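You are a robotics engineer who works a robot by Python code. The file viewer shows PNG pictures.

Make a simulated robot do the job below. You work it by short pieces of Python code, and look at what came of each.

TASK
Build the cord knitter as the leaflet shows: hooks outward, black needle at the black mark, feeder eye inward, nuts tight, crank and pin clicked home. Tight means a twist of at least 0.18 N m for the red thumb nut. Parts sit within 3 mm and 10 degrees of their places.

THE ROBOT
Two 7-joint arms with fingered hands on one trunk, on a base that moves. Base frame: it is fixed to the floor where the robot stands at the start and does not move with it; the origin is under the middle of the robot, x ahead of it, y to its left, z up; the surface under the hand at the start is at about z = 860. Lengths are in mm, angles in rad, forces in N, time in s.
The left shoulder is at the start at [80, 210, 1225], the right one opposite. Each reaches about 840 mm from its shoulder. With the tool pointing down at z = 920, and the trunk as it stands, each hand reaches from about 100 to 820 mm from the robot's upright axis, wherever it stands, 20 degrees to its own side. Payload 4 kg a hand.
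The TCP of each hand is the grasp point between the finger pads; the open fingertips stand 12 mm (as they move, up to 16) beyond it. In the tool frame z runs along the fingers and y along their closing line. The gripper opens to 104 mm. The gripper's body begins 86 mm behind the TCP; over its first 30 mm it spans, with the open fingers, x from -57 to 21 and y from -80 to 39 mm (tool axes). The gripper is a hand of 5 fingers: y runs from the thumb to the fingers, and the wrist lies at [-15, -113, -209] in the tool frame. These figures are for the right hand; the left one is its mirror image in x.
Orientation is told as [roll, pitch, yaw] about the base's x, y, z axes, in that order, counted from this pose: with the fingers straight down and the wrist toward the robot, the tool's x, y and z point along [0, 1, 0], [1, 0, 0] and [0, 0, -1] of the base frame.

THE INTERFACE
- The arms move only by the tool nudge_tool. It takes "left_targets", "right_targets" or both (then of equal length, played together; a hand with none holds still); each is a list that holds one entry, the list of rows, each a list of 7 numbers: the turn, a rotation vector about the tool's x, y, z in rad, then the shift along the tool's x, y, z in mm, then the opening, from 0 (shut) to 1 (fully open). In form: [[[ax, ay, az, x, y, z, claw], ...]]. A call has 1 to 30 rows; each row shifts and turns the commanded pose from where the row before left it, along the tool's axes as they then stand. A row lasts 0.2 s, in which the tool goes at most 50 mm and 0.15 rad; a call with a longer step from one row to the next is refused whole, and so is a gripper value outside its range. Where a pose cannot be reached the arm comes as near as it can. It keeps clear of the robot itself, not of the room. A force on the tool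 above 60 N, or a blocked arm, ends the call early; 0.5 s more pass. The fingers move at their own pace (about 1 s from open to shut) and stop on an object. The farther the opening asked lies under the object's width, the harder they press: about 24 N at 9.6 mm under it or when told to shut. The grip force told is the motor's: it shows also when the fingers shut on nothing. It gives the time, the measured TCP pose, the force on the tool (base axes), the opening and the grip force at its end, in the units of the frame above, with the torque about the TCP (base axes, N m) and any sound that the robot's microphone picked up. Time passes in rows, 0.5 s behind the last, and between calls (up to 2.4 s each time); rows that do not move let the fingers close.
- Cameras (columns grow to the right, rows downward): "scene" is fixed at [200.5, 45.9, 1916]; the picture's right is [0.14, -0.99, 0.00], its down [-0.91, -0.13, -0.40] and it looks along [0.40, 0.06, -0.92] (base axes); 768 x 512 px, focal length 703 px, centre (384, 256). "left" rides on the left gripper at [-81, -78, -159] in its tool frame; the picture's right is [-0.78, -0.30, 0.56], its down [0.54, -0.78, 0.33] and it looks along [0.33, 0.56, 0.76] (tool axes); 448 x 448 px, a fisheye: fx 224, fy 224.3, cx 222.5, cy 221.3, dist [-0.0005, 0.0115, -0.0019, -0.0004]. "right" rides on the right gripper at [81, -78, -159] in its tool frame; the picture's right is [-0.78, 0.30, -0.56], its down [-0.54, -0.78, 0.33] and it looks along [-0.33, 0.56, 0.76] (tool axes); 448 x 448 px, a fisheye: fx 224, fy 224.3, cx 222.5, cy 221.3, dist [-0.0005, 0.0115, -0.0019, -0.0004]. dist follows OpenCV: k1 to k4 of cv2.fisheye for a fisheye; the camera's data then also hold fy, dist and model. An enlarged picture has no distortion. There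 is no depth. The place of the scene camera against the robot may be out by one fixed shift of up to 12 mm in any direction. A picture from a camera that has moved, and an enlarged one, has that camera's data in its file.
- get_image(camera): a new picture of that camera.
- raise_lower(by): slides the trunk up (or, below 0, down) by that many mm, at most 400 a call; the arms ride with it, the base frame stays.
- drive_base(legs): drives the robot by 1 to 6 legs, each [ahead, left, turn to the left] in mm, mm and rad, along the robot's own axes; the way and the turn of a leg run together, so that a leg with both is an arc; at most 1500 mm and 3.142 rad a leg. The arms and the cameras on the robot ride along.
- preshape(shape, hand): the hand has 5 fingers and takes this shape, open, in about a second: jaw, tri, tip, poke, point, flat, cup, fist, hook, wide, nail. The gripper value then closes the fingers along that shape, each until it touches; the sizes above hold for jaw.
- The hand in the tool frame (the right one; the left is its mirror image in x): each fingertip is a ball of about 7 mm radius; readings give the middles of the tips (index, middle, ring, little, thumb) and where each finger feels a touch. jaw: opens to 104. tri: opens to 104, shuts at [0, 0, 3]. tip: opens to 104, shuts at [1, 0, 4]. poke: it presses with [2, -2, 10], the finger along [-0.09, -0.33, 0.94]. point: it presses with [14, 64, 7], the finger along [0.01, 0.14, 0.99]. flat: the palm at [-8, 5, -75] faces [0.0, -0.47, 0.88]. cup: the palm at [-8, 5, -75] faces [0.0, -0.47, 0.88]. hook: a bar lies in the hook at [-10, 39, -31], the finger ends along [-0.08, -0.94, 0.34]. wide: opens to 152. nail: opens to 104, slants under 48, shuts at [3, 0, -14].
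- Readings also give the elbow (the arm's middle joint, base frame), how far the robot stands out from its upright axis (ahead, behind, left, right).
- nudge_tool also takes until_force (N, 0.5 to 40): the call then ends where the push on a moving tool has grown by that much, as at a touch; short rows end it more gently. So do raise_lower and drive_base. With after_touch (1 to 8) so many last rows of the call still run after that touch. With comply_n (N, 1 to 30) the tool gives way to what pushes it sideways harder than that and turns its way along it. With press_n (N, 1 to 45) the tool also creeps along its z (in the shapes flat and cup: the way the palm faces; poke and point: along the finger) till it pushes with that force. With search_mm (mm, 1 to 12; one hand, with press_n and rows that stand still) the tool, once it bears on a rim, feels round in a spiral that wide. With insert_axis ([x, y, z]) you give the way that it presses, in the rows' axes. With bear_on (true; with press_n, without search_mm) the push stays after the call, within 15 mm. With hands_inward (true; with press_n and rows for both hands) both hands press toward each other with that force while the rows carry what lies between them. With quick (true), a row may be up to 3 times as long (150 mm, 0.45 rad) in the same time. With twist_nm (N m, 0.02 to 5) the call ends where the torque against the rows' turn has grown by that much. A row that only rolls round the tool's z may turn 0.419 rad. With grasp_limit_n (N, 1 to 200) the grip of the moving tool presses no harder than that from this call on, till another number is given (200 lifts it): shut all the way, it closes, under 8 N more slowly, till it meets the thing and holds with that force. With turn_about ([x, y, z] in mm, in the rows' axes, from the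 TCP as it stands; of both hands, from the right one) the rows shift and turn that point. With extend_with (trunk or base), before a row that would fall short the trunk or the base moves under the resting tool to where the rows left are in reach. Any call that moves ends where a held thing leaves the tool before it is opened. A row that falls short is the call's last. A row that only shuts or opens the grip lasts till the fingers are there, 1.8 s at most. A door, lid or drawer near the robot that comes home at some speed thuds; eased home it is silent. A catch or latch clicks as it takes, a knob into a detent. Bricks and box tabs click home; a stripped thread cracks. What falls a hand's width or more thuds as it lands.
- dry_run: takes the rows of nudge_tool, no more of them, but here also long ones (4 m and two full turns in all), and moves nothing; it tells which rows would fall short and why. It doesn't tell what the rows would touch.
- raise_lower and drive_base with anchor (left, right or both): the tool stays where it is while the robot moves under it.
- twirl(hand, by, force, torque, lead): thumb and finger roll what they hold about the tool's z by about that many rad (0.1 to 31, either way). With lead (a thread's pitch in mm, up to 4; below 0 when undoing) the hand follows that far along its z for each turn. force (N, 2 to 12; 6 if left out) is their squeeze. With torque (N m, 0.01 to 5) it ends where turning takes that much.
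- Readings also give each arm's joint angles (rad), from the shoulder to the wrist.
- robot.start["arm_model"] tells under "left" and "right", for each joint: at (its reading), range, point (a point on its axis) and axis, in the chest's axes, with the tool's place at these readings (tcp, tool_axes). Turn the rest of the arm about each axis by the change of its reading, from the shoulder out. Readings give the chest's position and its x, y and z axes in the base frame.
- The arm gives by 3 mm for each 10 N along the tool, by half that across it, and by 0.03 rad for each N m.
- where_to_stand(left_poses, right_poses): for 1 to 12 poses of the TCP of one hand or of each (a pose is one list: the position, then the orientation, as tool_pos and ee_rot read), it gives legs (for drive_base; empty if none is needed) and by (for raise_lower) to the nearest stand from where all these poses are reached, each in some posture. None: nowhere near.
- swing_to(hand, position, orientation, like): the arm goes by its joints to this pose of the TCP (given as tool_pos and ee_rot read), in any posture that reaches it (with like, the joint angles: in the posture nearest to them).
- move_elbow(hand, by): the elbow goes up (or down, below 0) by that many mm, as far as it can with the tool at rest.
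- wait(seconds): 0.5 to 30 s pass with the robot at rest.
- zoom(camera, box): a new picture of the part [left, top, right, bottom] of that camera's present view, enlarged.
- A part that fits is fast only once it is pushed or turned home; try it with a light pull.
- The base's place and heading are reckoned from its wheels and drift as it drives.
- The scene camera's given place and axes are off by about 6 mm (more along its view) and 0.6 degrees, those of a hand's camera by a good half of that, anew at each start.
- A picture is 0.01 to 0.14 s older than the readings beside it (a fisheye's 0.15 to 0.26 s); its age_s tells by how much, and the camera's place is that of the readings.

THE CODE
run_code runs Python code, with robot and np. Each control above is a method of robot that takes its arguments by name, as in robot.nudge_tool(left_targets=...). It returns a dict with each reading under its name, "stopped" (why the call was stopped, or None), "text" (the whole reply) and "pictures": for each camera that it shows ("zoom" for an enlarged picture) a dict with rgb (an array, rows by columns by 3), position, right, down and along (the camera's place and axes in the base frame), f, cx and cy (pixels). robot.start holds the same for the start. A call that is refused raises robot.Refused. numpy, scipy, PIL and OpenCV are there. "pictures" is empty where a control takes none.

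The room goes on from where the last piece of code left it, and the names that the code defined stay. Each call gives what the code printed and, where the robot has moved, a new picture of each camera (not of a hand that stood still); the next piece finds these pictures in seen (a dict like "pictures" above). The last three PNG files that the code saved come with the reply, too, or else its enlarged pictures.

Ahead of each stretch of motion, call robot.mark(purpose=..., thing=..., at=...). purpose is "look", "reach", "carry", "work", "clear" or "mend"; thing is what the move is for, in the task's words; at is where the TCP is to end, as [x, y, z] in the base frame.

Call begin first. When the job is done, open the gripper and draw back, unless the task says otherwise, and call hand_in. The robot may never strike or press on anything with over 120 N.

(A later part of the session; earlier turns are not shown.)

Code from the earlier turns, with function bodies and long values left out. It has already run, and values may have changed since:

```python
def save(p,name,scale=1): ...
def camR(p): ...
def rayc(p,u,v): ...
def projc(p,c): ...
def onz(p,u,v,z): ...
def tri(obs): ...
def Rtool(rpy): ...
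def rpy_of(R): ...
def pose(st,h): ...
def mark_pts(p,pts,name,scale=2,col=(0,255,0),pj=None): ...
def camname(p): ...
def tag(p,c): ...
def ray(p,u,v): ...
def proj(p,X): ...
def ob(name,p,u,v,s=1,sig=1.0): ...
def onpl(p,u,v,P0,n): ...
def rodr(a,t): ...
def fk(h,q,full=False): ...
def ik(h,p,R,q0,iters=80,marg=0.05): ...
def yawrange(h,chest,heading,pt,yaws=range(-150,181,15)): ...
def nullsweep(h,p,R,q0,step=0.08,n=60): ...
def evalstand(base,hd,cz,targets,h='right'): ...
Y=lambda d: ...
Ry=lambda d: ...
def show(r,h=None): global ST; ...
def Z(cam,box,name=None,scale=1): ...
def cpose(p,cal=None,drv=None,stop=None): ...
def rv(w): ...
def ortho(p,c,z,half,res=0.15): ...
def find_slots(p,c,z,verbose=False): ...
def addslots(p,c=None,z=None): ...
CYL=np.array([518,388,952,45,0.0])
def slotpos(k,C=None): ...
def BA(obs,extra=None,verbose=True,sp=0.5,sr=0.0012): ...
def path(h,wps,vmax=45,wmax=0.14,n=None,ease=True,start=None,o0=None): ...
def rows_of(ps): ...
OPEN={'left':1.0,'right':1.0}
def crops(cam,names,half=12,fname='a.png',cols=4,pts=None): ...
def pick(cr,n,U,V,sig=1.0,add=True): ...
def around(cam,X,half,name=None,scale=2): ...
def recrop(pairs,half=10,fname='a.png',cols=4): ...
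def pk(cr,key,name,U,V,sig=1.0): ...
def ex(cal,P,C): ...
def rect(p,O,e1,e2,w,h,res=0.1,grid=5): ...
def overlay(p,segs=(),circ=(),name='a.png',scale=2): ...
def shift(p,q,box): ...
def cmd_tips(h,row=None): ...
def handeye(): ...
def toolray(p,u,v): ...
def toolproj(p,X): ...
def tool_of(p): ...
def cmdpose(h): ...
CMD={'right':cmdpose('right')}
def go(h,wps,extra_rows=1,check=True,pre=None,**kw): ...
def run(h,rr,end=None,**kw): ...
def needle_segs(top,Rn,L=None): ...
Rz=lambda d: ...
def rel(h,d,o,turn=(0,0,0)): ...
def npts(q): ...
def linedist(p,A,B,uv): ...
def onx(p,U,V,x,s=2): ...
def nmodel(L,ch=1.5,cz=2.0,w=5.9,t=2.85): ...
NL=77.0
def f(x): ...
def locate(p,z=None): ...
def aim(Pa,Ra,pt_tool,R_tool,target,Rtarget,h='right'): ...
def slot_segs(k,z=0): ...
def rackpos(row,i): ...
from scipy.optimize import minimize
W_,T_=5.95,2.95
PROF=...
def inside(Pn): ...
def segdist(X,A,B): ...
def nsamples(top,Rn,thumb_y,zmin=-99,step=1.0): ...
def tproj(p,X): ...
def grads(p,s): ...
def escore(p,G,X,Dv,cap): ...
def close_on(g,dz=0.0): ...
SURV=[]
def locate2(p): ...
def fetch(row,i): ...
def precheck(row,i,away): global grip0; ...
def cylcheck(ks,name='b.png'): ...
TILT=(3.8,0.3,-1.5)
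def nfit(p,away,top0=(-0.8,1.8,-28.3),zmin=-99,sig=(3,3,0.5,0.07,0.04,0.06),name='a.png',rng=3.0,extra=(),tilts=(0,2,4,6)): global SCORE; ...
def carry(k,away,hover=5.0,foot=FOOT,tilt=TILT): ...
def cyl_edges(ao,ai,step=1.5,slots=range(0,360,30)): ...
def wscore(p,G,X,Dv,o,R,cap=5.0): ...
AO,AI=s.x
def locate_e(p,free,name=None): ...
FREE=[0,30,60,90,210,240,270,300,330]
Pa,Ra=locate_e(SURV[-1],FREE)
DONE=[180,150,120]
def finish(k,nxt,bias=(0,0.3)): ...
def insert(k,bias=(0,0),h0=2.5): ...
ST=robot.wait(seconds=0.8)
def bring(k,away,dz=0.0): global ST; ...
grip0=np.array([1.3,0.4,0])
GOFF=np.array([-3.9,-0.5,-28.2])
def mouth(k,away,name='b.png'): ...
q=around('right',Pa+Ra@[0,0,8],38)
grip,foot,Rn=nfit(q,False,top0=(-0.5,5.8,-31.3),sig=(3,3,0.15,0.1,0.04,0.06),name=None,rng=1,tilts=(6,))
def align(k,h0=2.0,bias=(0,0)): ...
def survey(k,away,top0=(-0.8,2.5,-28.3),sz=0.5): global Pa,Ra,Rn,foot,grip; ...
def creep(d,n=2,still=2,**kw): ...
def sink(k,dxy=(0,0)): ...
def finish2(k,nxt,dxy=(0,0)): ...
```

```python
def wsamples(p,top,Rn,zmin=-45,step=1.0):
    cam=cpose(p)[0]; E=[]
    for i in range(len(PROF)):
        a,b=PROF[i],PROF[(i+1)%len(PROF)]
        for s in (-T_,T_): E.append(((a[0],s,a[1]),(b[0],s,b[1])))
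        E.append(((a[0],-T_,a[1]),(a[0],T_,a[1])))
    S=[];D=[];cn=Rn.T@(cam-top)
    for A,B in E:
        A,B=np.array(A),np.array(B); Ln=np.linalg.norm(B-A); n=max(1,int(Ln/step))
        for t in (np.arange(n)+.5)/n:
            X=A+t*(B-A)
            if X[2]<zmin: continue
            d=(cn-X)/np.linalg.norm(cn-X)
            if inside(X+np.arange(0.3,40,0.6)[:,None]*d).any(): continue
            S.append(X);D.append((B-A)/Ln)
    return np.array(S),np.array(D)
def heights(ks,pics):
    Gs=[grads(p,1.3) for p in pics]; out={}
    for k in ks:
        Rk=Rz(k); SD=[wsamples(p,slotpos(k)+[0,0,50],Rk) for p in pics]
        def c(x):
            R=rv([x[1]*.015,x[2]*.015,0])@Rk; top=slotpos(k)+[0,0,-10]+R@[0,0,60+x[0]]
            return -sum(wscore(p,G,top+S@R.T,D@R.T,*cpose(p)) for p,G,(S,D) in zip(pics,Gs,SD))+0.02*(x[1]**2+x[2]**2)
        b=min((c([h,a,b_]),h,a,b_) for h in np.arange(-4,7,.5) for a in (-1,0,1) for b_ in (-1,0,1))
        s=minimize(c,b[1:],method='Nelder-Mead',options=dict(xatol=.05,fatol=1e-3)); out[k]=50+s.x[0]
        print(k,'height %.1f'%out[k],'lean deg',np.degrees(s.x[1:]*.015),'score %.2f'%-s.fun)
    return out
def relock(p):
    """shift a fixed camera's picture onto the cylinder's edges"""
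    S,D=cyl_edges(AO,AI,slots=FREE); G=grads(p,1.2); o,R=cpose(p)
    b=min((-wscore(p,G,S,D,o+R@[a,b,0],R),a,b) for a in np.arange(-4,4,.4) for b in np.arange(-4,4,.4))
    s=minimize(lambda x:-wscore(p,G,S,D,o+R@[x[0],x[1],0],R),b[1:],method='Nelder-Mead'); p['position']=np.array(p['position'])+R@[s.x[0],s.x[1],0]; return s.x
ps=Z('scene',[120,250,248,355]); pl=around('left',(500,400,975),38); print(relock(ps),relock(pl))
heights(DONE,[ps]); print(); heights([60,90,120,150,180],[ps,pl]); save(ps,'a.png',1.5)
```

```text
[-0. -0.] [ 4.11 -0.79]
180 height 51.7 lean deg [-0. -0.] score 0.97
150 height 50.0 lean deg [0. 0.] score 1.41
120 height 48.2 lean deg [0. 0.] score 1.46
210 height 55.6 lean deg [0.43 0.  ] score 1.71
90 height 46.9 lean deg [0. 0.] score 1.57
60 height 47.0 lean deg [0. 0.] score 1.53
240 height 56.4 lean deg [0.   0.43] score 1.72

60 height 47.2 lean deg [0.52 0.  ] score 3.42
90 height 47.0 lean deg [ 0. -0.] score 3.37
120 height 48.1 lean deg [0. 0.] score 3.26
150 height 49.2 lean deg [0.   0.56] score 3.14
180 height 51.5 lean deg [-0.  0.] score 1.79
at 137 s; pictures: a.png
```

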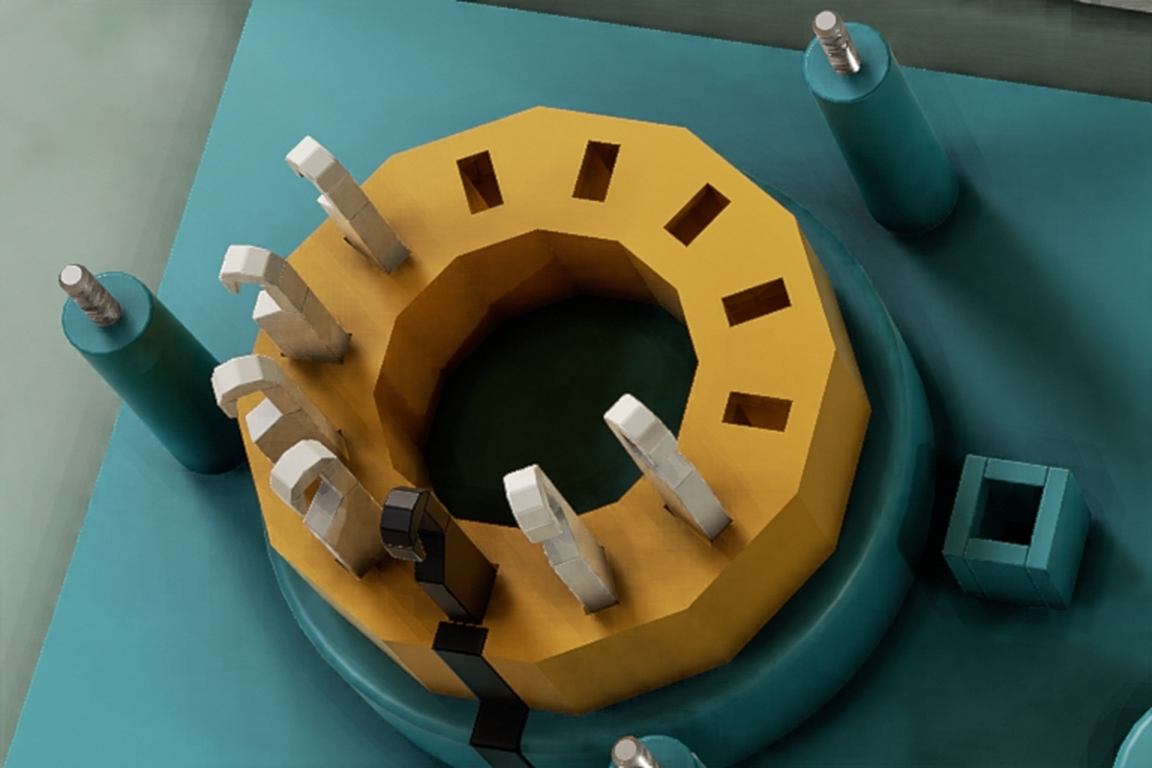

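```python
HT=lambda k:47+5*(1-np.cos(np.radians(k-90)))
def carry(k,away,hover=6.0,foot=(-0.8,0.4,48.9),tilt=TILT):
    C0,Rc=CMD['right']; yaw=(k if away else k-180); yaw=(yaw+170)%360-170; R=Y(yaw)@rv(np.radians(tilt)).T
    off=np.array([0.6,0.2,-0.6])+Rz(yaw)@[-1.3,1.73,0]
    Pe=slotpos(k)+[0,0,hover]-R@np.array(foot)-off+[2.0,-1.6,0]
    robot.mark(purpose='carry',thing='white needle',at=list(map(float,Pe)))
    up=np.array([Pe[0],Pe[1],1064.]); v=up-[640,130,1064]; v[2]=0; v/=np.linalg.norm(v)
    return go('right',[(C0+[0,0,24],Rc,0),(C0+[-3,0,85],Rc,0),((min(700,C0[0]-70),min(C0[1]+60,85),1042),Y(yaw*.25),0),((605,190,1070),Y(yaw*.58),0),(up-25*v+[0,0,6],Y(yaw*.95),0),(up-[0,0,10],R,0),(Pe,R,0)],extra_rows=2,wmax=0.148,vmax=48)
def fetch(row,i):
    C0,Rc=CMD['right']; G=rackpos(row,i)+GOFF; yaw=np.degrees(rpy_of(Rc)[2])
    top=np.array([C0[0],C0[1],1027.]); v=np.array([620,170,0.])-top; v[2]=0; v/=np.linalg.norm(v)
    ps=[(C0+[0,0,20],Rc,.2),(top,Rc,.2),(top+50*v+[0,0,14],Y(yaw*.85),.2),((605,180,1042),Y(yaw*0.5),.2)]
    ps+=[(np.array([G[0]-45,min(G[1]+15,50),998]),Y(yaw*0.1),.2),(G+[0,0,46],Y(0),.2),(G,Y(0),.2)]
    robot.mark(purpose='reach',thing='white needle',at=list(map(float,G)))
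    return go('right',ps,pre=[.2],extra_rows=2,wmax=0.148,vmax=48)
def cylcheck(ks,name='b.png'):
    s=Z('scene',[120,245,250,360]); sg=[]
    for k in ks: sg+=needle_segs(slotpos(k)+[0,0,HT(k)],Rz(k),HT(k))[:2]
    overlay(s,segs=sg,name=name,scale=1)
def sink(k,dxy=(0,0)):
    C0,Rc=CMD['right']; h=(Pa+Ra@foot-slotpos(k))[2]; d=Ra@[dxy[0],dxy[1],0]; d[2]=0; D=NL-HT(k)
    n=int(np.ceil((h+2.5)/1.1)); rr=[rel('right',d*(i==0)+[0,0,-(h+2.5)/n],0) for i in range(n)]
    m=int(np.ceil((D-9)/5)); rr+=[rel('right',(0,0,-s),0) for s in [2.5]+[(D-9)/m]*m+[2.5,2]]
    run('right',rr,until_force=3.0)
    depth=C0[2]-CMD['right'][0][2]-h; print('DEPTH %.1f of %.1f'%(depth,D)); return depth
def finish2(k,nxt,dxy=(0,0)):
    dp=sink(k,dxy)
    assert dp>13,'not in'
    FREE.remove(k); DONE.append(k)
    if nxt: fetch(*nxt[:2]); precheck(*nxt); cylcheck(DONE)
def bring(k,away,dz=0.0):
    global ST
    close_on(grip0,dz); carry(k,away,tilt=(3.0,0.4,-1.5))
    ST=robot.wait(seconds=0.5); survey(k,away)
bring(30,True)
```

```text
t 138.5 stopped None
right pos [757.1 -66.7 914.3] rpy [0.11 0.11 0.11] F [-0.4, -0.3, -0.4] M [-0.02, -0.01, -0.01] w 6.4 g 5.9 elb [467.4, 158.7, 1151.1]
 rows 3 cmd [756.86 -67.83 913.8 ] meas-cmd [0.24 1.13 0.5 ] [0.11 0.11 0.11] tips [1.5, 8.5, 4.1] [0.5, -11.5, 2.6]
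  > right_mean force: [-0.02, 0.0, -0.24]
  > right_touch: [[1.3, 4.5, 4.1], -, -, -, [0.3, -7.2, 2.8]]
t 143.0 stopped None
right pos [ 559.1  407.2 1005.4] rpy [-0.17 -3.04 28.53] F [-0.3, 1.1, 0.2] M [-0.01, -0.01, 0.0] w 5.0 g 6.3 elb [164.6, 290.2, 1148.4]
 rows 19 cmd [ 559.95  407.36 1005.51] meas-cmd [-0.85 -0.16 -0.11] [0.18 0.06 0.03] tips [1.5, 8.5, 4.1] [0.5, -11.5, 2.6]
  > right_mean force: [0.32, 0.11, 0.23]
  > right_touch: [[1.2, 6.5, 4.3], -, -, -, [0.0, -6.3, 2.9]]
edges score 1.74 tool [ 559.39  407.31 1003.74] -cmd [-0.56 -0.04 -1.77] [ 0.13 -0.    0.01]
needle: score 1.63 grip [-1.27  2.12  3.71] rot [2.03 0.47 0.37] foot [-0.9   0.53 48.68]
foot-slot (tool axes) [-3.74  1.64 -4.97]
at 143 s; pictures: scene, right, a.png
```

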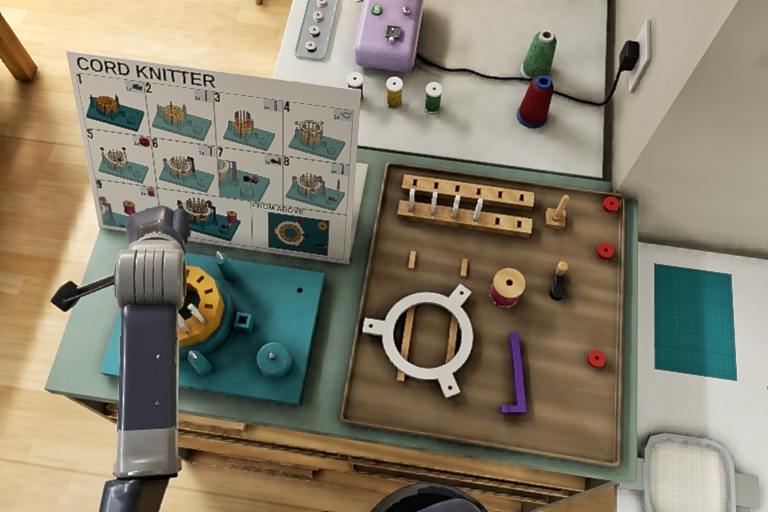

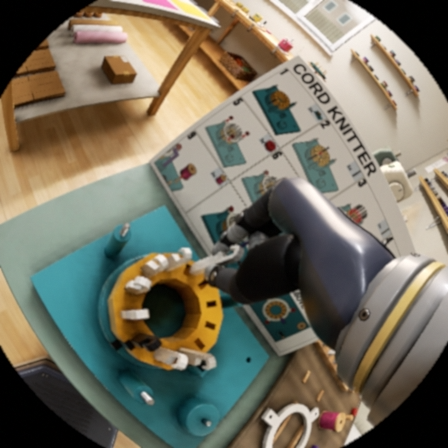

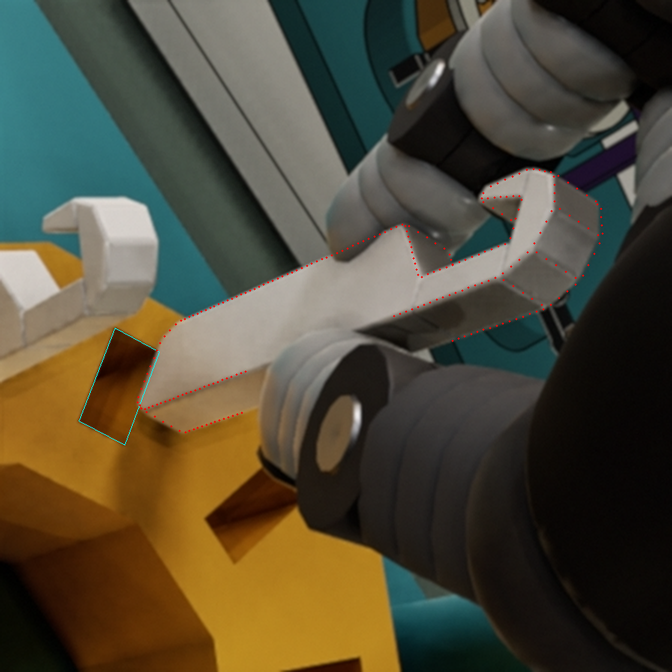

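```python
def settle_in(k,away,nxt):
    align(k,2.0); survey(k,away)
    e=Ra.T@((Pa+Ra@foot-slotpos(k))*[1,1,0]); print('err',e)
    if abs(e[0])<0.9 and abs(e[1])<1.6:
        finish2(k,nxt,(-e[0]*0.5,-e[1]*0.5))
    else: mouth(k,away)
settle_in(30,True,('f',2,True))
```

```text
t 144.5 stopped None
right pos [ 559.1  409.1 1003.2] rpy [-0.57 -2.29 30.14] F [0.3, -0.4, -0.2] M [0.0, 0.01, -0.02] w 5.0 g 6.7 elb [164.9, 288.5, 1145.7]
 rows 5 cmd [ 557.65  410.48 1002.49] meas-cmd [ 1.45 -1.38  0.71] [ 0.17 -0.27 -0.07] tips [1.5, 8.5, 4.1] [0.5, -11.5, 2.6]
  > right_mean force: [0.21, -0.28, -0.14]
  > right_touch: [[1.2, 5.3, 4.2], -, -, -, [1.9, -6.0, 2.6]]
edges score 1.75 tool [ 557.89  410.1  1001.41] -cmd [ 0.24 -0.37 -1.07] [ 0.14 -0.08 -0.12]
needle: score 1.68 grip [-1.26  2.12  3.7 ] rot [2.03 0.48 0.44] foot [-0.88  0.53 48.68]
foot-slot (tool axes) [-0.72  0.7  -2.67]
err [-0.69  0.6   0.03]
t 147.3 stopped None
right pos [556.8 409.3 972.3] rpy [-0.57 -2.29 30.14] F [0.7, 0.3, 0.6] M [0.01, -0.04, 0.02] w 5.0 g 6.9 elb [162.6, 286.9, 1127.9]
 rows 12 cmd [557.3 410.1 971.8] meas-cmd [-0.5 -0.8  0.5] [ 0.14 -0.3  -0.08] tips [1.5, 8.5, 4.1] [0.5, -11.5, 2.6]
  > right_touch: [[1.8, 6.1, 3.6], -, -, -, [-0.4, -5.8, 2.8]]
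DEPTH 28.0 of 27.5
t 152.6 stopped None
right pos [756.2 -31.1 912.9] rpy [-0.11 -0.11  0.  ] F [-0.1, 0.7, -0.4] M [0.02, -0.01, -0.01] w 21.3 g 0.2 elb [446.7, 182.5, 1138.7]
 rows 19 cmd [756.16 -31.92 913.8 ] meas-cmd [ 0.04  0.82 -0.9 ] [-0.11 -0.11 -0.  ] tips [0.4, 17.7, 3.4] [-0.1, -17.2, 3.0]
  > right_mean force: [0.13, 0.29, 0.07]
needle: score 1.82 grip [0.33 2.18 4.  ] rot [0.21 0.25 1.34] foot [ 0.53  2.01 48.99]
at 153 s; pictures: scene, right, a.png, b.png
```

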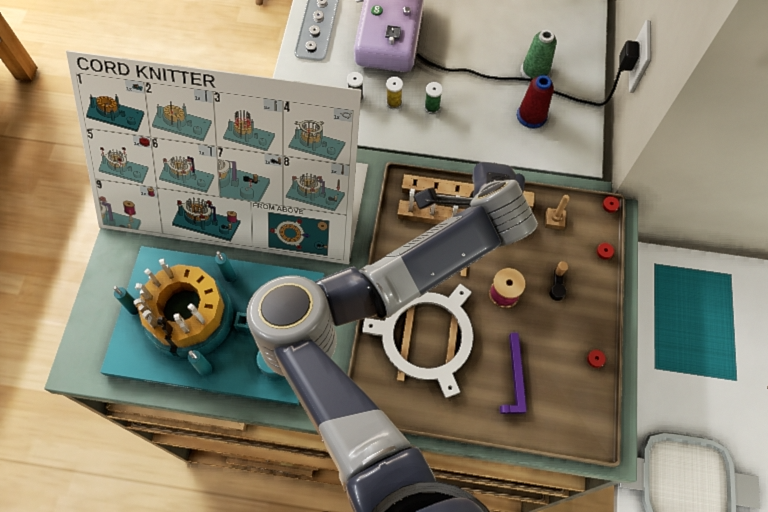

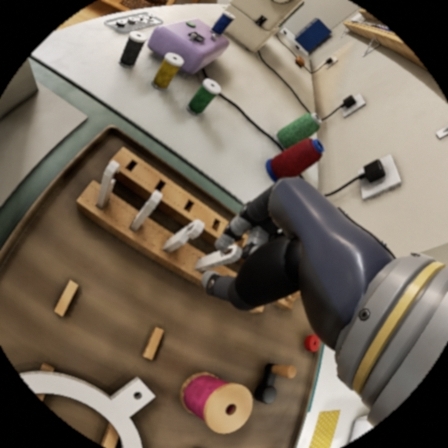

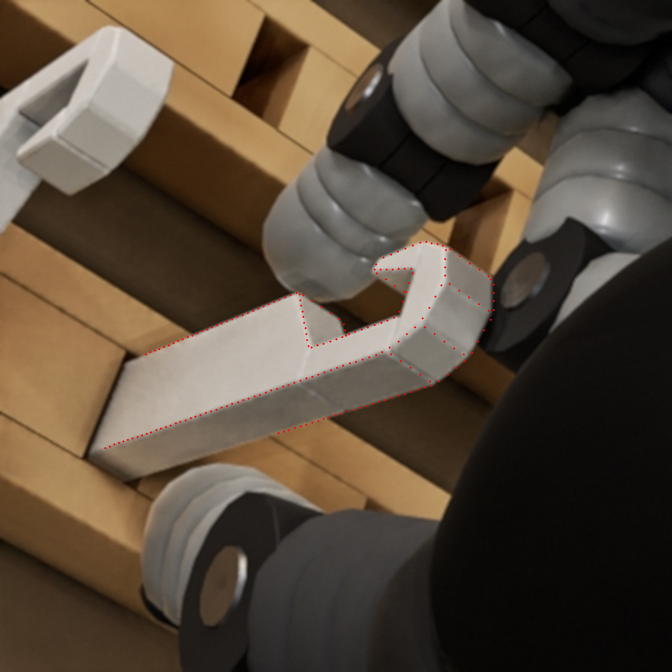

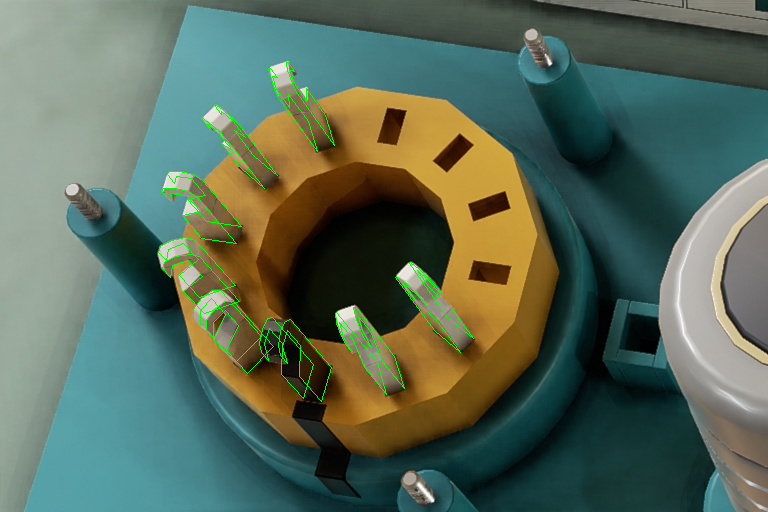

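```python
bring(0,True)
```

```text
t 154.3 stopped None
right pos [756.2 -30.6 913.3] rpy [-0.11 -0.11  0.  ] F [0.6, -0.6, -0.8] M [0.0, -0.02, 0.01] w 10.2 g 6.5 elb [446.7, 182.5, 1138.7]
 rows 3 cmd [756.29 -31.1  913.8 ] meas-cmd [-0.09  0.5  -0.5 ] [-0.11 -0.11 -0.  ] tips [1.2, 10.8, 3.7] [-0.2, -12.2, 2.5]
  > right_mean force: [0.09, -0.22, 0.48]
  > right_touch: [[1.6, 6.5, 3.7], -, -, -, [1.0, -6.2, 1.9]]
t 158.8 stopped None
right pos [ 565.8  387.5 1007.1] rpy [-0.4  -2.81 -1.38] F [1.0, -0.7, -0.1] M [0.01, 0.04, 0.0] w 8.1 g 6.1 elb [168.1, 287.2, 1121.9]
 rows 17 cmd [ 565.44  385.51 1005.51] meas-cmd [0.36 1.99 1.59] [-0.04  0.2   0.11] tips [1.3, 11.5, 3.7] [1.6, -11.9, 3.2]
  > right_mean force: [0.01, -0.02, -0.32]
  > right_touch: [[1.0, 6.1, 4.4], -, -, -, [0.5, -6.4, 3.1]]
edges score 1.68 tool [ 566.14  388.71 1005.67] -cmd [0.7  3.2  0.16] [-0.   -0.01 -0.01]
needle: score 1.88 grip [-0.05  2.33  3.75] rot [0.18 0.3  1.54] foot [ 0.19  2.19 48.75]
foot-slot (tool axes) [ 0.7   5.56 -6.72]
at 159 s; pictures: scene, right, a.png
```

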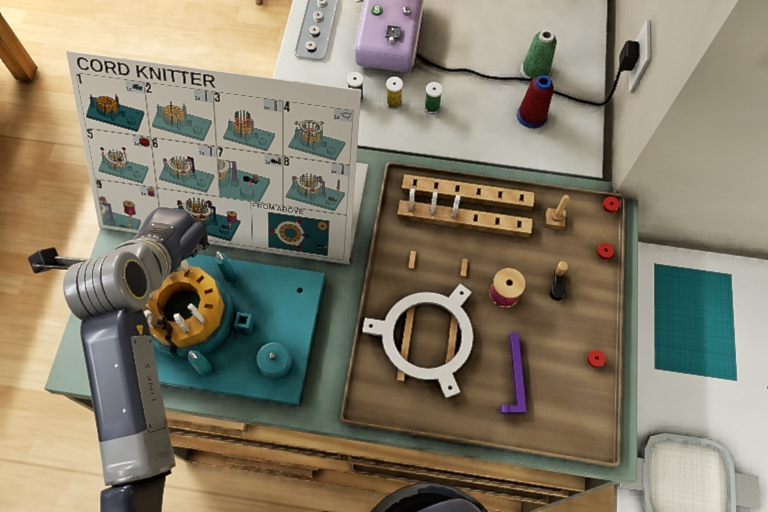

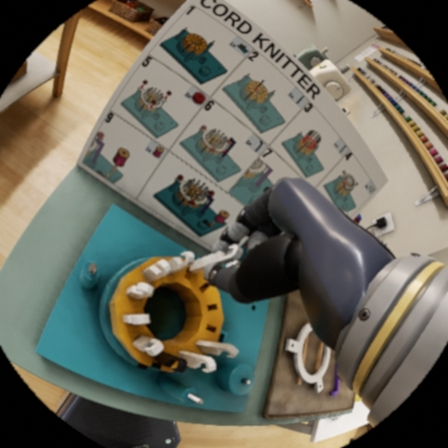

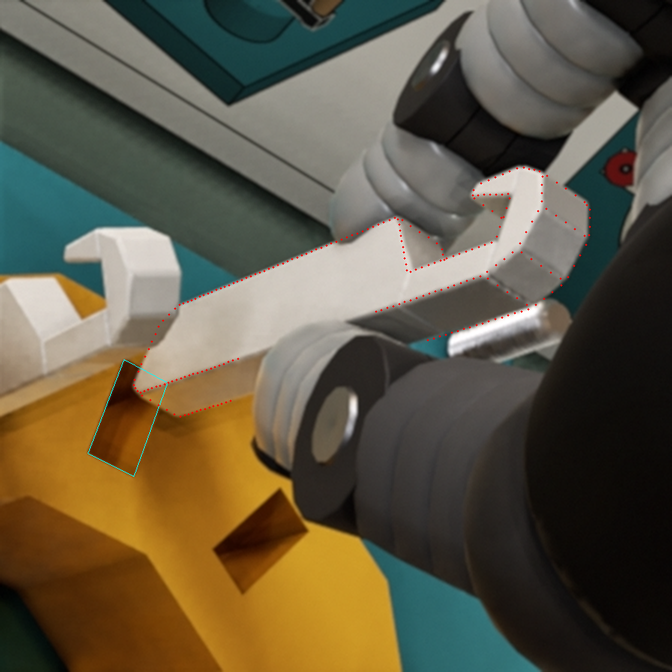

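```python
settle_in(0,True,('f',3,False))
```

```text
t 160.7 stopped None
right pos [ 563.2  384.2 1000. ] rpy [-0.52 -0.34  1.26] F [0.5, 0.1, -0.6] M [-0.04, -0.01, 0.0] w 8.1 g 6.3 elb [167.4, 285.7, 1125.7]
 rows 6 cmd [ 562.63  384.67 1000.68] meas-cmd [ 0.57 -0.47 -0.68] [-0.21 -0.18 -0.13] tips [1.3, 11.5, 3.7] [1.6, -11.9, 3.2]
  > right_mean force: [-0.17, -0.1, -0.29]
  > right_touch: [[0.5, 6.0, 4.1], -, -, -, [0.1, -5.8, 2.4]]
edges score 1.64 tool [ 563.45  386.33 1001.13] -cmd [0.81 1.66 0.44] [-0.07 -0.08 -0.15]
needle: score 1.77 grip [0.07 2.22 3.49] rot [0.06 0.28 1.49] foot [ 0.29  2.18 48.49]
foot-slot (tool axes) [-1.53  0.14 -2.53]
err [-1.51  0.13  0.01]
at 161 s; pictures: scene, right, a.png, b.png
```

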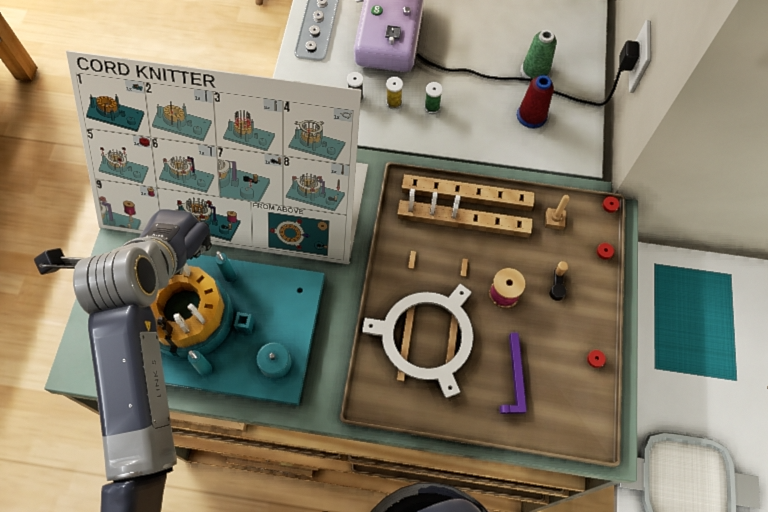

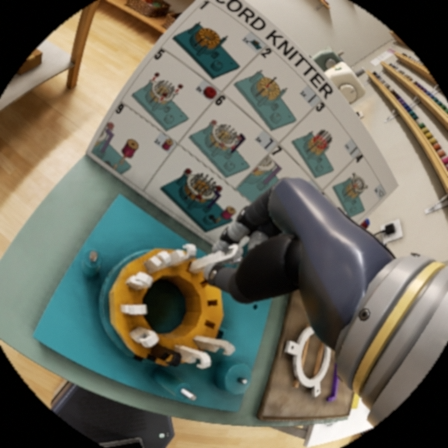

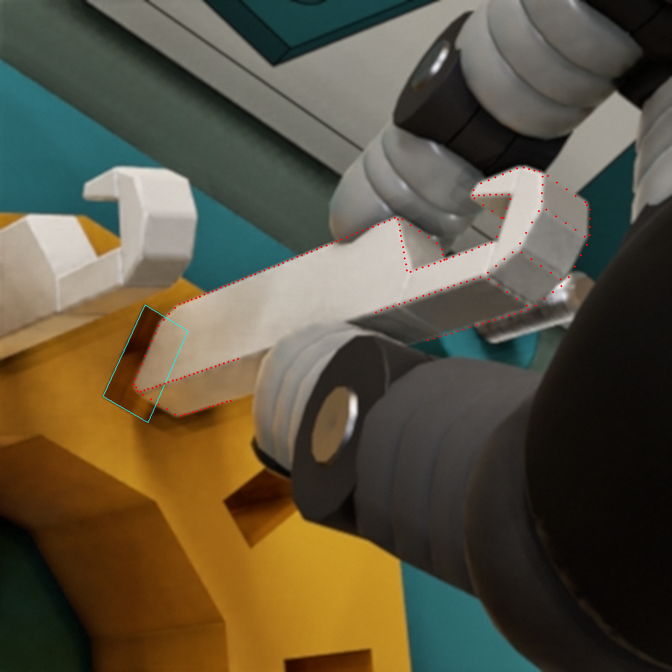

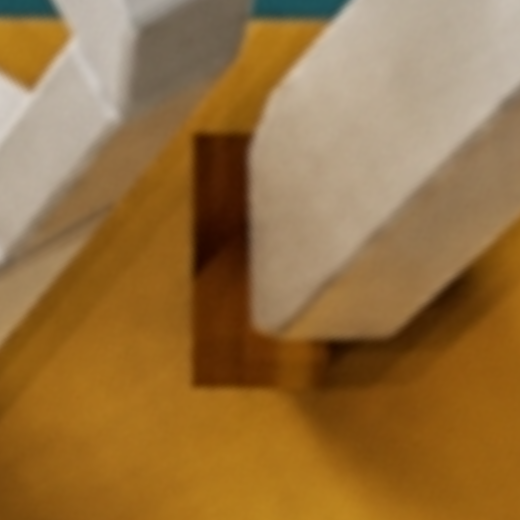

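```python
def trim(k,away,nxt,gain=0.65,dz=-1.0):
    e=(Pa+Ra@foot-slotpos(k))*[1,1,0]; creep(-gain*e+[0,0,dz]); survey(k,away)
    e=Ra.T@((Pa+Ra@foot-slotpos(k))*[1,1,0]); print('err',e)
    if abs(e[0])<0.8 and abs(e[1])<1.6: finish2(k,nxt,(-e[0]*0.5,-e[1]*0.5))
    else: mouth(k,away)
trim(0,True,('f',3,False))
```

```text
t 161.6 stopped None
right pos [ 563.2  386.  1000.2] rpy [-0.52 -0.34  1.26] F [-0.1, 0.8, 0.3] M [-0.02, -0.02, -0.02] w 8.1 g 6.7 elb [167.4, 285.7, 1125.7]
 rows 4 cmd [562.53 385.65 999.68] meas-cmd [0.67 0.35 0.52] [-0.21 -0.18 -0.13] tips [1.3, 11.5, 3.7] [1.6, -11.9, 3.2]
  > right_mean force: [0.04, -0.02, -0.28]
  > right_touch: [[0.9, 6.0, 4.4], -, -, -, [1.4, -5.7, 2.6]]
edges score 1.56 tool [563.51 386.5  999.62] -cmd [ 0.99  0.85 -0.07] [-0.1  -0.1  -0.09]
needle: score 1.82 grip [0.   2.28 3.54] rot [-0.01  0.26  1.53] foot [ 0.2   2.29 48.54]
foot-slot (tool axes) [-1.45  0.33 -0.98]
err [-1.45  0.33  0.01]
at 162 s; pictures: scene, a.png, b.png
```

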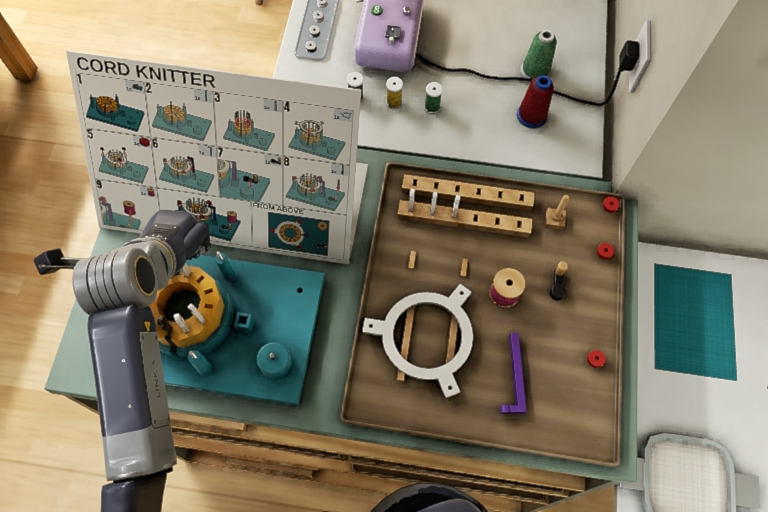

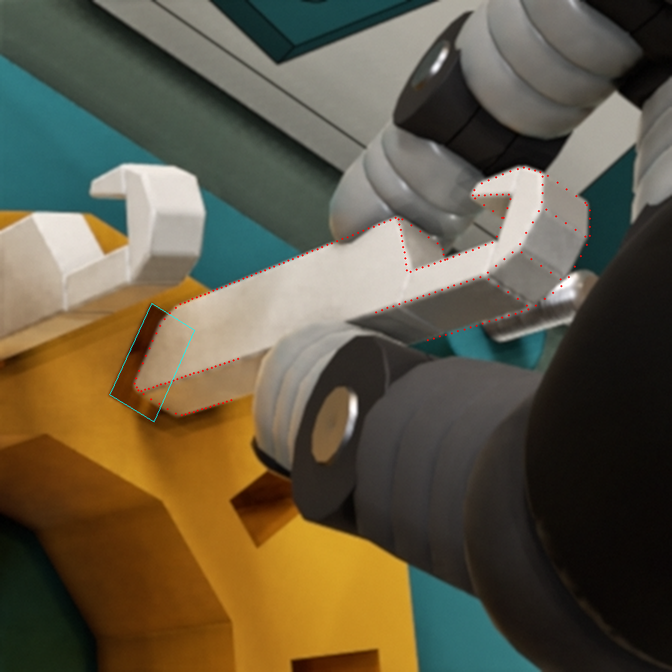

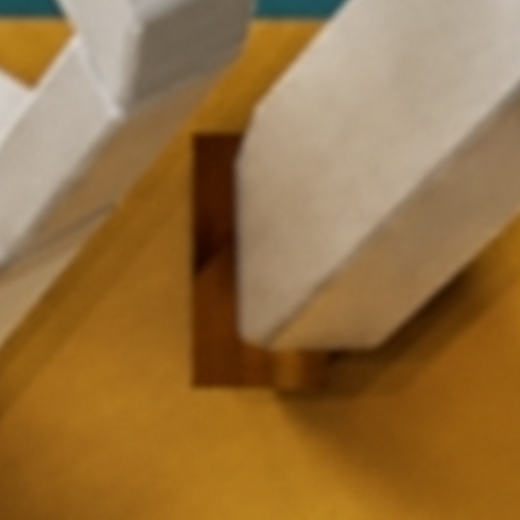

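```python
trim(0,True,('f',3,False),0.7,0.2)
```

```text
t 162.6 stopped None
right pos [562.9 386.7 999.6] rpy [-0.52 -0.34  1.26] F [0.1, -0.3, -0.5] M [0.01, -0.04, -0.02] w 8.7 g 6.0 elb [169.5, 283.9, 1127.7]
 rows 4 cmd [562.27 386.66 999.88] meas-cmd [ 0.63  0.04 -0.28] [-0.21 -0.18 -0.13] tips [1.3, 11.5, 3.7] [0.2, -11.0, 2.6]
  > right_mean force: [0.05, -0.06, -0.08]
  > right_touch: [[1.5, 5.7, 4.3], -, -, -, [1.1, -6.5, 3.0]]
edges score 1.47 tool [562.63 387.37 999.32] -cmd [ 0.36  0.71 -0.56] [-0.1  -0.12 -0.13]
needle: score 1.77 grip [-0.4   2.42  3.56] rot [ 0.55  0.3  -0.23] foot [-0.17  1.99 48.56]
foot-slot (tool axes) [-0.94 -0.82 -0.67]
err [-0.93 -0.82  0.  ]
at 163 s; pictures: scene, a.png, b.png
```

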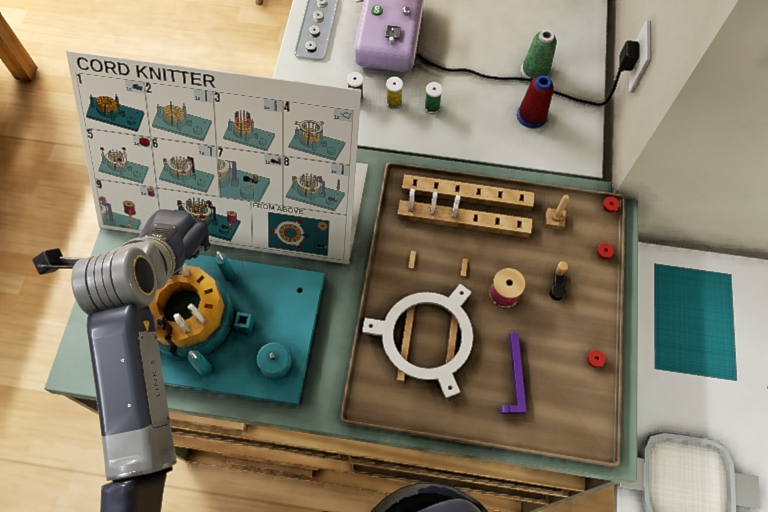

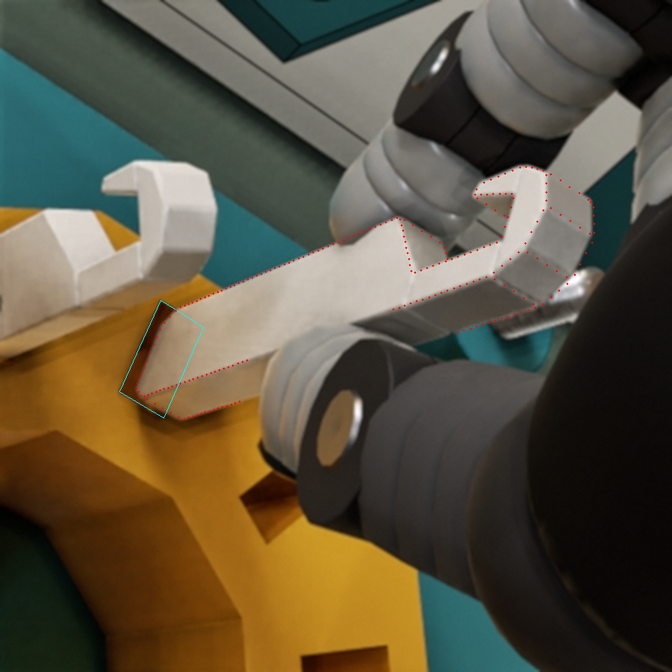

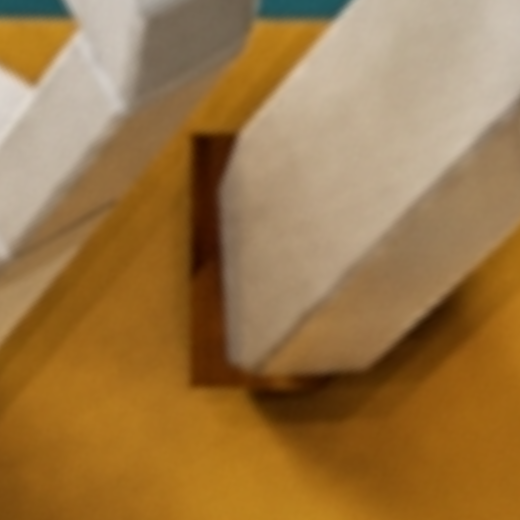

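```python
def sink(k,dxy=(0,0)):
    C0,Rc=CMD['right']; h=(Pa+Ra@foot-slotpos(k))[2]; d=Ra@[dxy[0],dxy[1],0]; d[2]=0; D=NL-HT(k)
    n=int(np.ceil((h+2.5)/1.1)); rr=[rel('right',d,0)] if h<1.6 else []
    rr+=[rel('right',d*(i==0 and h>=1.6)+[0,0,-(h+2.5)/n],0) for i in range(n)]
    m=int(np.ceil((D-9)/5)); rr+=[rel('right',(0,0,-s),0) for s in [2.5]+[(D-9)/m]*m+[2.5,2]]
    run('right',rr,until_force=3.0)
    depth=C0[2]-CMD['right'][0][2]-h; print('DEPTH %.1f of %.1f'%(depth,D)); return depth
finish2(0,('f',3,False),(0.9,0.5))
```

```text
t 165.1 stopped None
right pos [561.9 386.3 974.6] rpy [-0.4  -0.34  1.26] F [0.7, 0.4, -0.1] M [0.01, -0.03, -0.03] w 8.7 g 6.7 elb [171.1, 276.8, 1108.8]
 rows 11 cmd [562.85 387.5  973.95] meas-cmd [-0.95 -1.2   0.65] [-0.11 -0.18 -0.13] tips [1.3, 11.5, 3.7] [0.2, -11.0, 2.6]
  > right_touch: [[0.3, 5.9, 4.4], -, -, -, [1.3, -5.8, 2.4]]
DEPTH 25.3 of 25.0
t 170.3 stopped None
right pos [756.7   3.  913.6] rpy [-0.34 -0.11  0.11] F [-0.2, -0.3, 0.5] M [-0.02, 0.01, 0.0] w 20.4 g 0.0 elb [426.8, 198.0, 1123.6]
 rows 17 cmd [756.34   4.32 913.8 ] meas-cmd [ 0.36 -1.32 -0.2 ] [-0.34 -0.11  0.11] tips [-0.7, 17.8, 4.3] [0.1, -18.1, 3.0]
  > right_mean force: [0.29, 0.27, -0.1]
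needle: score 1.94 grip [0.59 2.04 3.76] rot [0.54 0.59 1.1 ] foot [ 1.06  1.61 48.76]
at 170 s; pictures: scene, right, a.png, b.png
```

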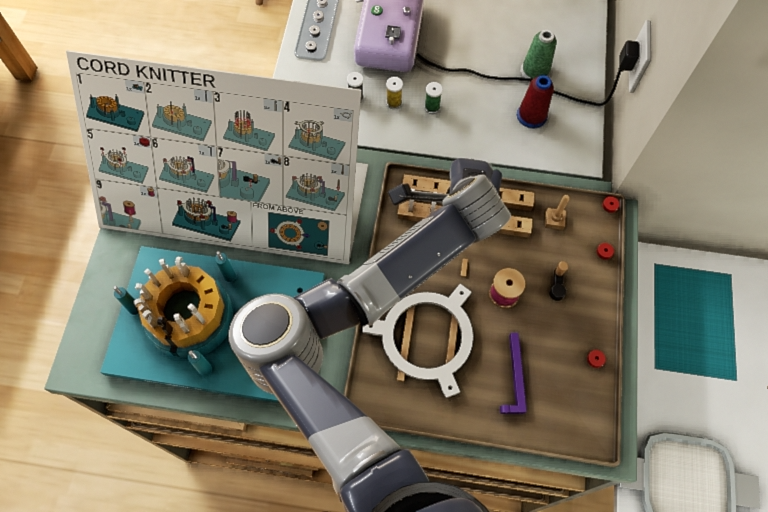

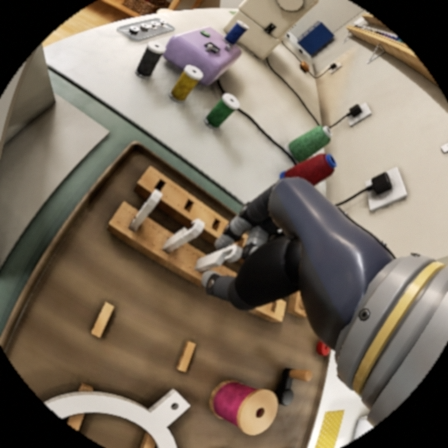

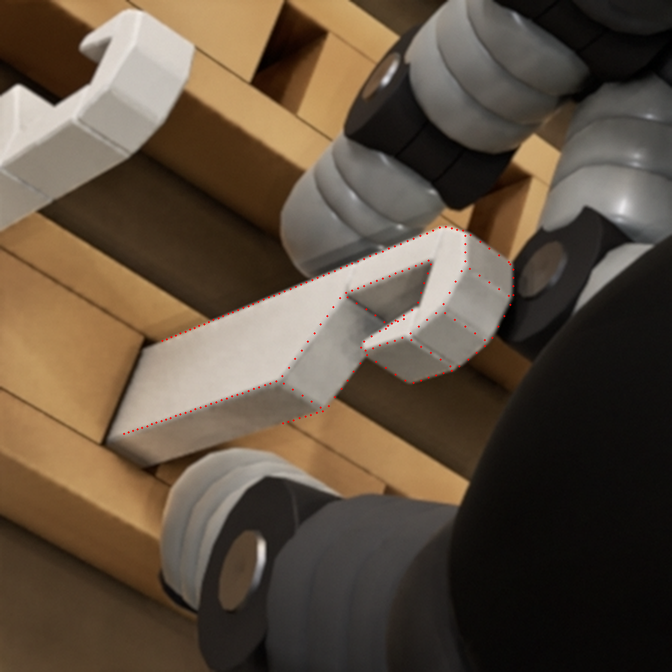

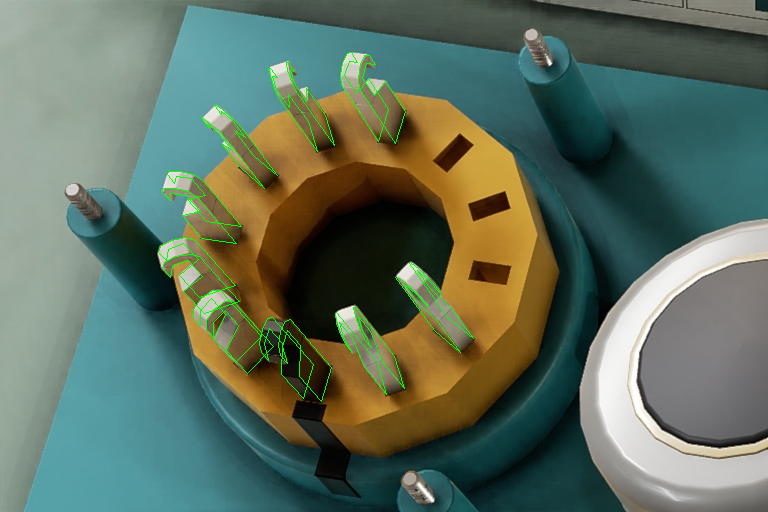

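```python
TILT2=(2.0,0.4,-0.5)
def bring(k,away,dz=0.0):
    global ST
    close_on(grip0,dz); carry(k,away,foot=(-0.5,1.0,48.8),tilt=TILT2)
    ST=robot.wait(seconds=0.5); survey(k,away)
bring(270,False)
```

```text
t 172.0 stopped None
right pos [757.3   4.3 913.3] rpy [-0.29 -0.11  0.11] F [0.0, -0.4, 0.1] M [-0.01, -0.03, 0.02] w 7.8 g 6.3 elb [427.8, 197.9, 1122.3]
 rows 3 cmd [756.37   5.35 913.8 ] meas-cmd [ 0.93 -1.05 -0.5 ] [-0.29 -0.11  0.11] tips [0.7, 10.1, 4.1] [0.0, -12.5, 2.6]
  > right_mean force: [0.12, 0.12, -0.11]
  > right_touch: [[0.5, 4.8, 4.5], -, -, -, [0.0, -5.8, 3.1]]
t 176.3 stopped None
right pos [ 523.4  340.3 1004.7] rpy [-0.46 -1.83 89.32] F [-0.8, 0.2, -0.3] M [0.01, 0.01, 0.02] w 8.2 g 6.8 elb [246.6, 300.6, 1213.7]
 rows 18 cmd [ 522.68  339.66 1005.43] meas-cmd [ 0.72  0.64 -0.73] [-0.17 -0.07 -0.18] tips [0.7, 10.1, 4.1] [0.0, -12.5, 2.6]
  > right_mean force: [-0.2, 0.22, -0.02]
  > right_touch: [[0.1, 6.2, 3.8], -, -, -, [1.3, -6.0, 2.8]]
edges score 1.22 tool [ 524.11  337.61 1004.46] -cmd [ 1.43 -2.04 -0.98] [-0.05  0.02 -0.15]
needle: score 1.50 grip [-0.8   2.41  3.83] rot [ 3.84  0.89 -1.94] foot [-0.15 -0.61 48.72]
foot-slot (tool axes) [-4.27 -3.96 -5.75]
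at 177 s; pictures: scene, right, a.png
```

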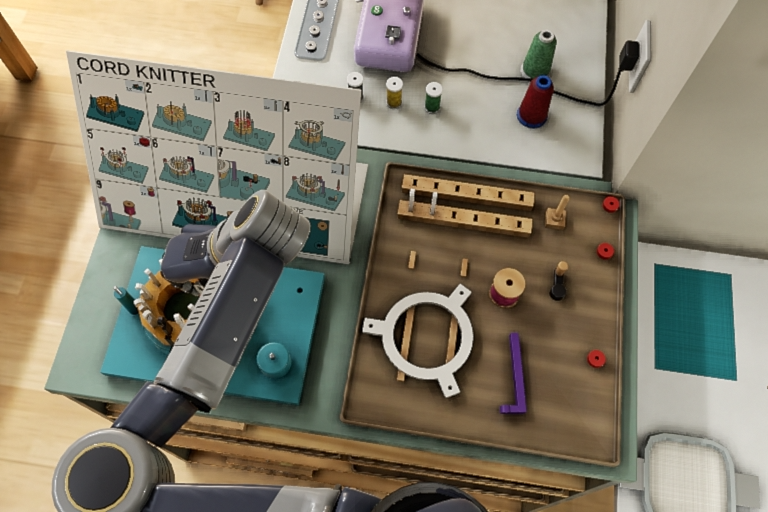

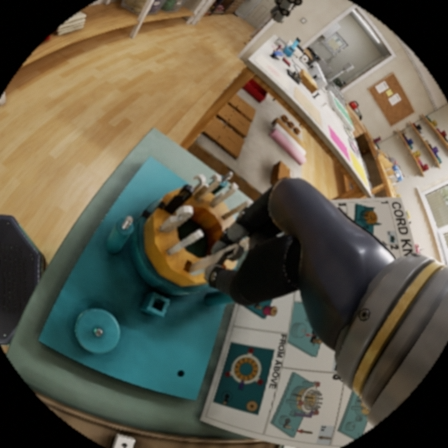

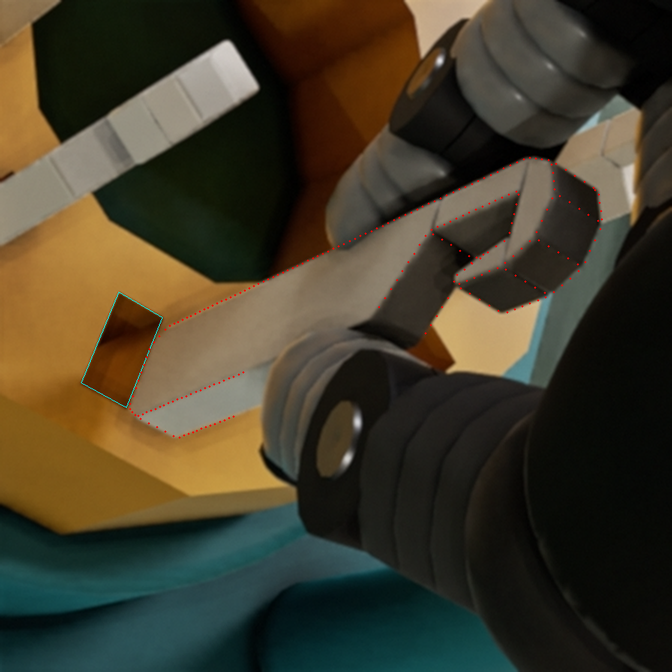

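```python
GOFF=np.array([-3.8,-0.2,-28.2])
settle_in(270,False,('f',4,True))
```

```text
t 178.1 stopped None
right pos [ 518.   341.4 1000.7] rpy [-0.86 -3.61 88.06] F [0.2, 0.3, -0.1] M [-0.01, 0.0, -0.01] w 8.2 g 6.5 elb [237.3, 301.4, 1212.9]
 rows 6 cmd [ 518.03  342.26 1001.72] meas-cmd [-0.03 -0.86 -1.02] [-0.3  -0.01 -0.01] tips [0.7, 10.1, 4.1] [0.0, -12.5, 2.6]
  > right_mean force: [-0.32, 0.06, -0.21]
  > right_touch: [[0.6, 6.0, 3.7], -, -, -, [1.2, -6.1, 2.9]]
edges score 1.20 tool [ 518.64  339.04 1000.14] -cmd [ 0.61 -3.22 -1.59] [ 0.06  0.06 -0.02]
needle: score 1.55 grip [-0.85  2.47  3.76] rot [ 3.94  0.76 -1.33] foot [-0.28 -0.63 48.65]
foot-slot (tool axes) [ 0.67 -1.03 -1.55]
err [ 0.69 -1.13 -0.09]
t 180.6 stopped None
right pos [518.7 344.  979.6] rpy [-0.86 -3.61 88.06] F [0.8, 0.5, 0.8] M [0.01, 0.03, 0.0] w 8.3 g 6.6 elb [232.3, 306.1, 1200.8]
 rows 11 cmd [518.2  342.55 979.1 ] meas-cmd [0.5  1.45 0.5 ] [-0.28  0.01  0.  ] tips [0.7, 10.1, 4.1] [0.0, -12.5, 2.6]
  > right_touch: [[1.4, 5.9, 3.7], -, -, -, [1.0, -6.1, 3.2]]
DEPTH 21.2 of 20.0
t 185.8 stopped None
right pos [754.4  41.1 913.5] rpy [ 0.17  0.17 -0.11] F [0.4, 0.2, -0.3] M [-0.01, 0.03, -0.03] w 20.9 g 0.0 elb [419.8, 224.1, 1162.8]
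 rows 18 cmd [756.63  40.86 913.8 ] meas-cmd [-2.23  0.24 -0.3 ] [ 0.17  0.17 -0.11] tips [0.3, 17.4, 4.5] [0.3, -17.7, 3.5]
  > right_mean force: [-0.03, 0.31, -0.25]
needle: score 1.88 grip [-1.24  4.04  4.04] rot [-0.02 -0.39  1.16] foot [-1.55  4.05 49.03]
at 186 s; pictures: scene, right, a.png, b.png
```

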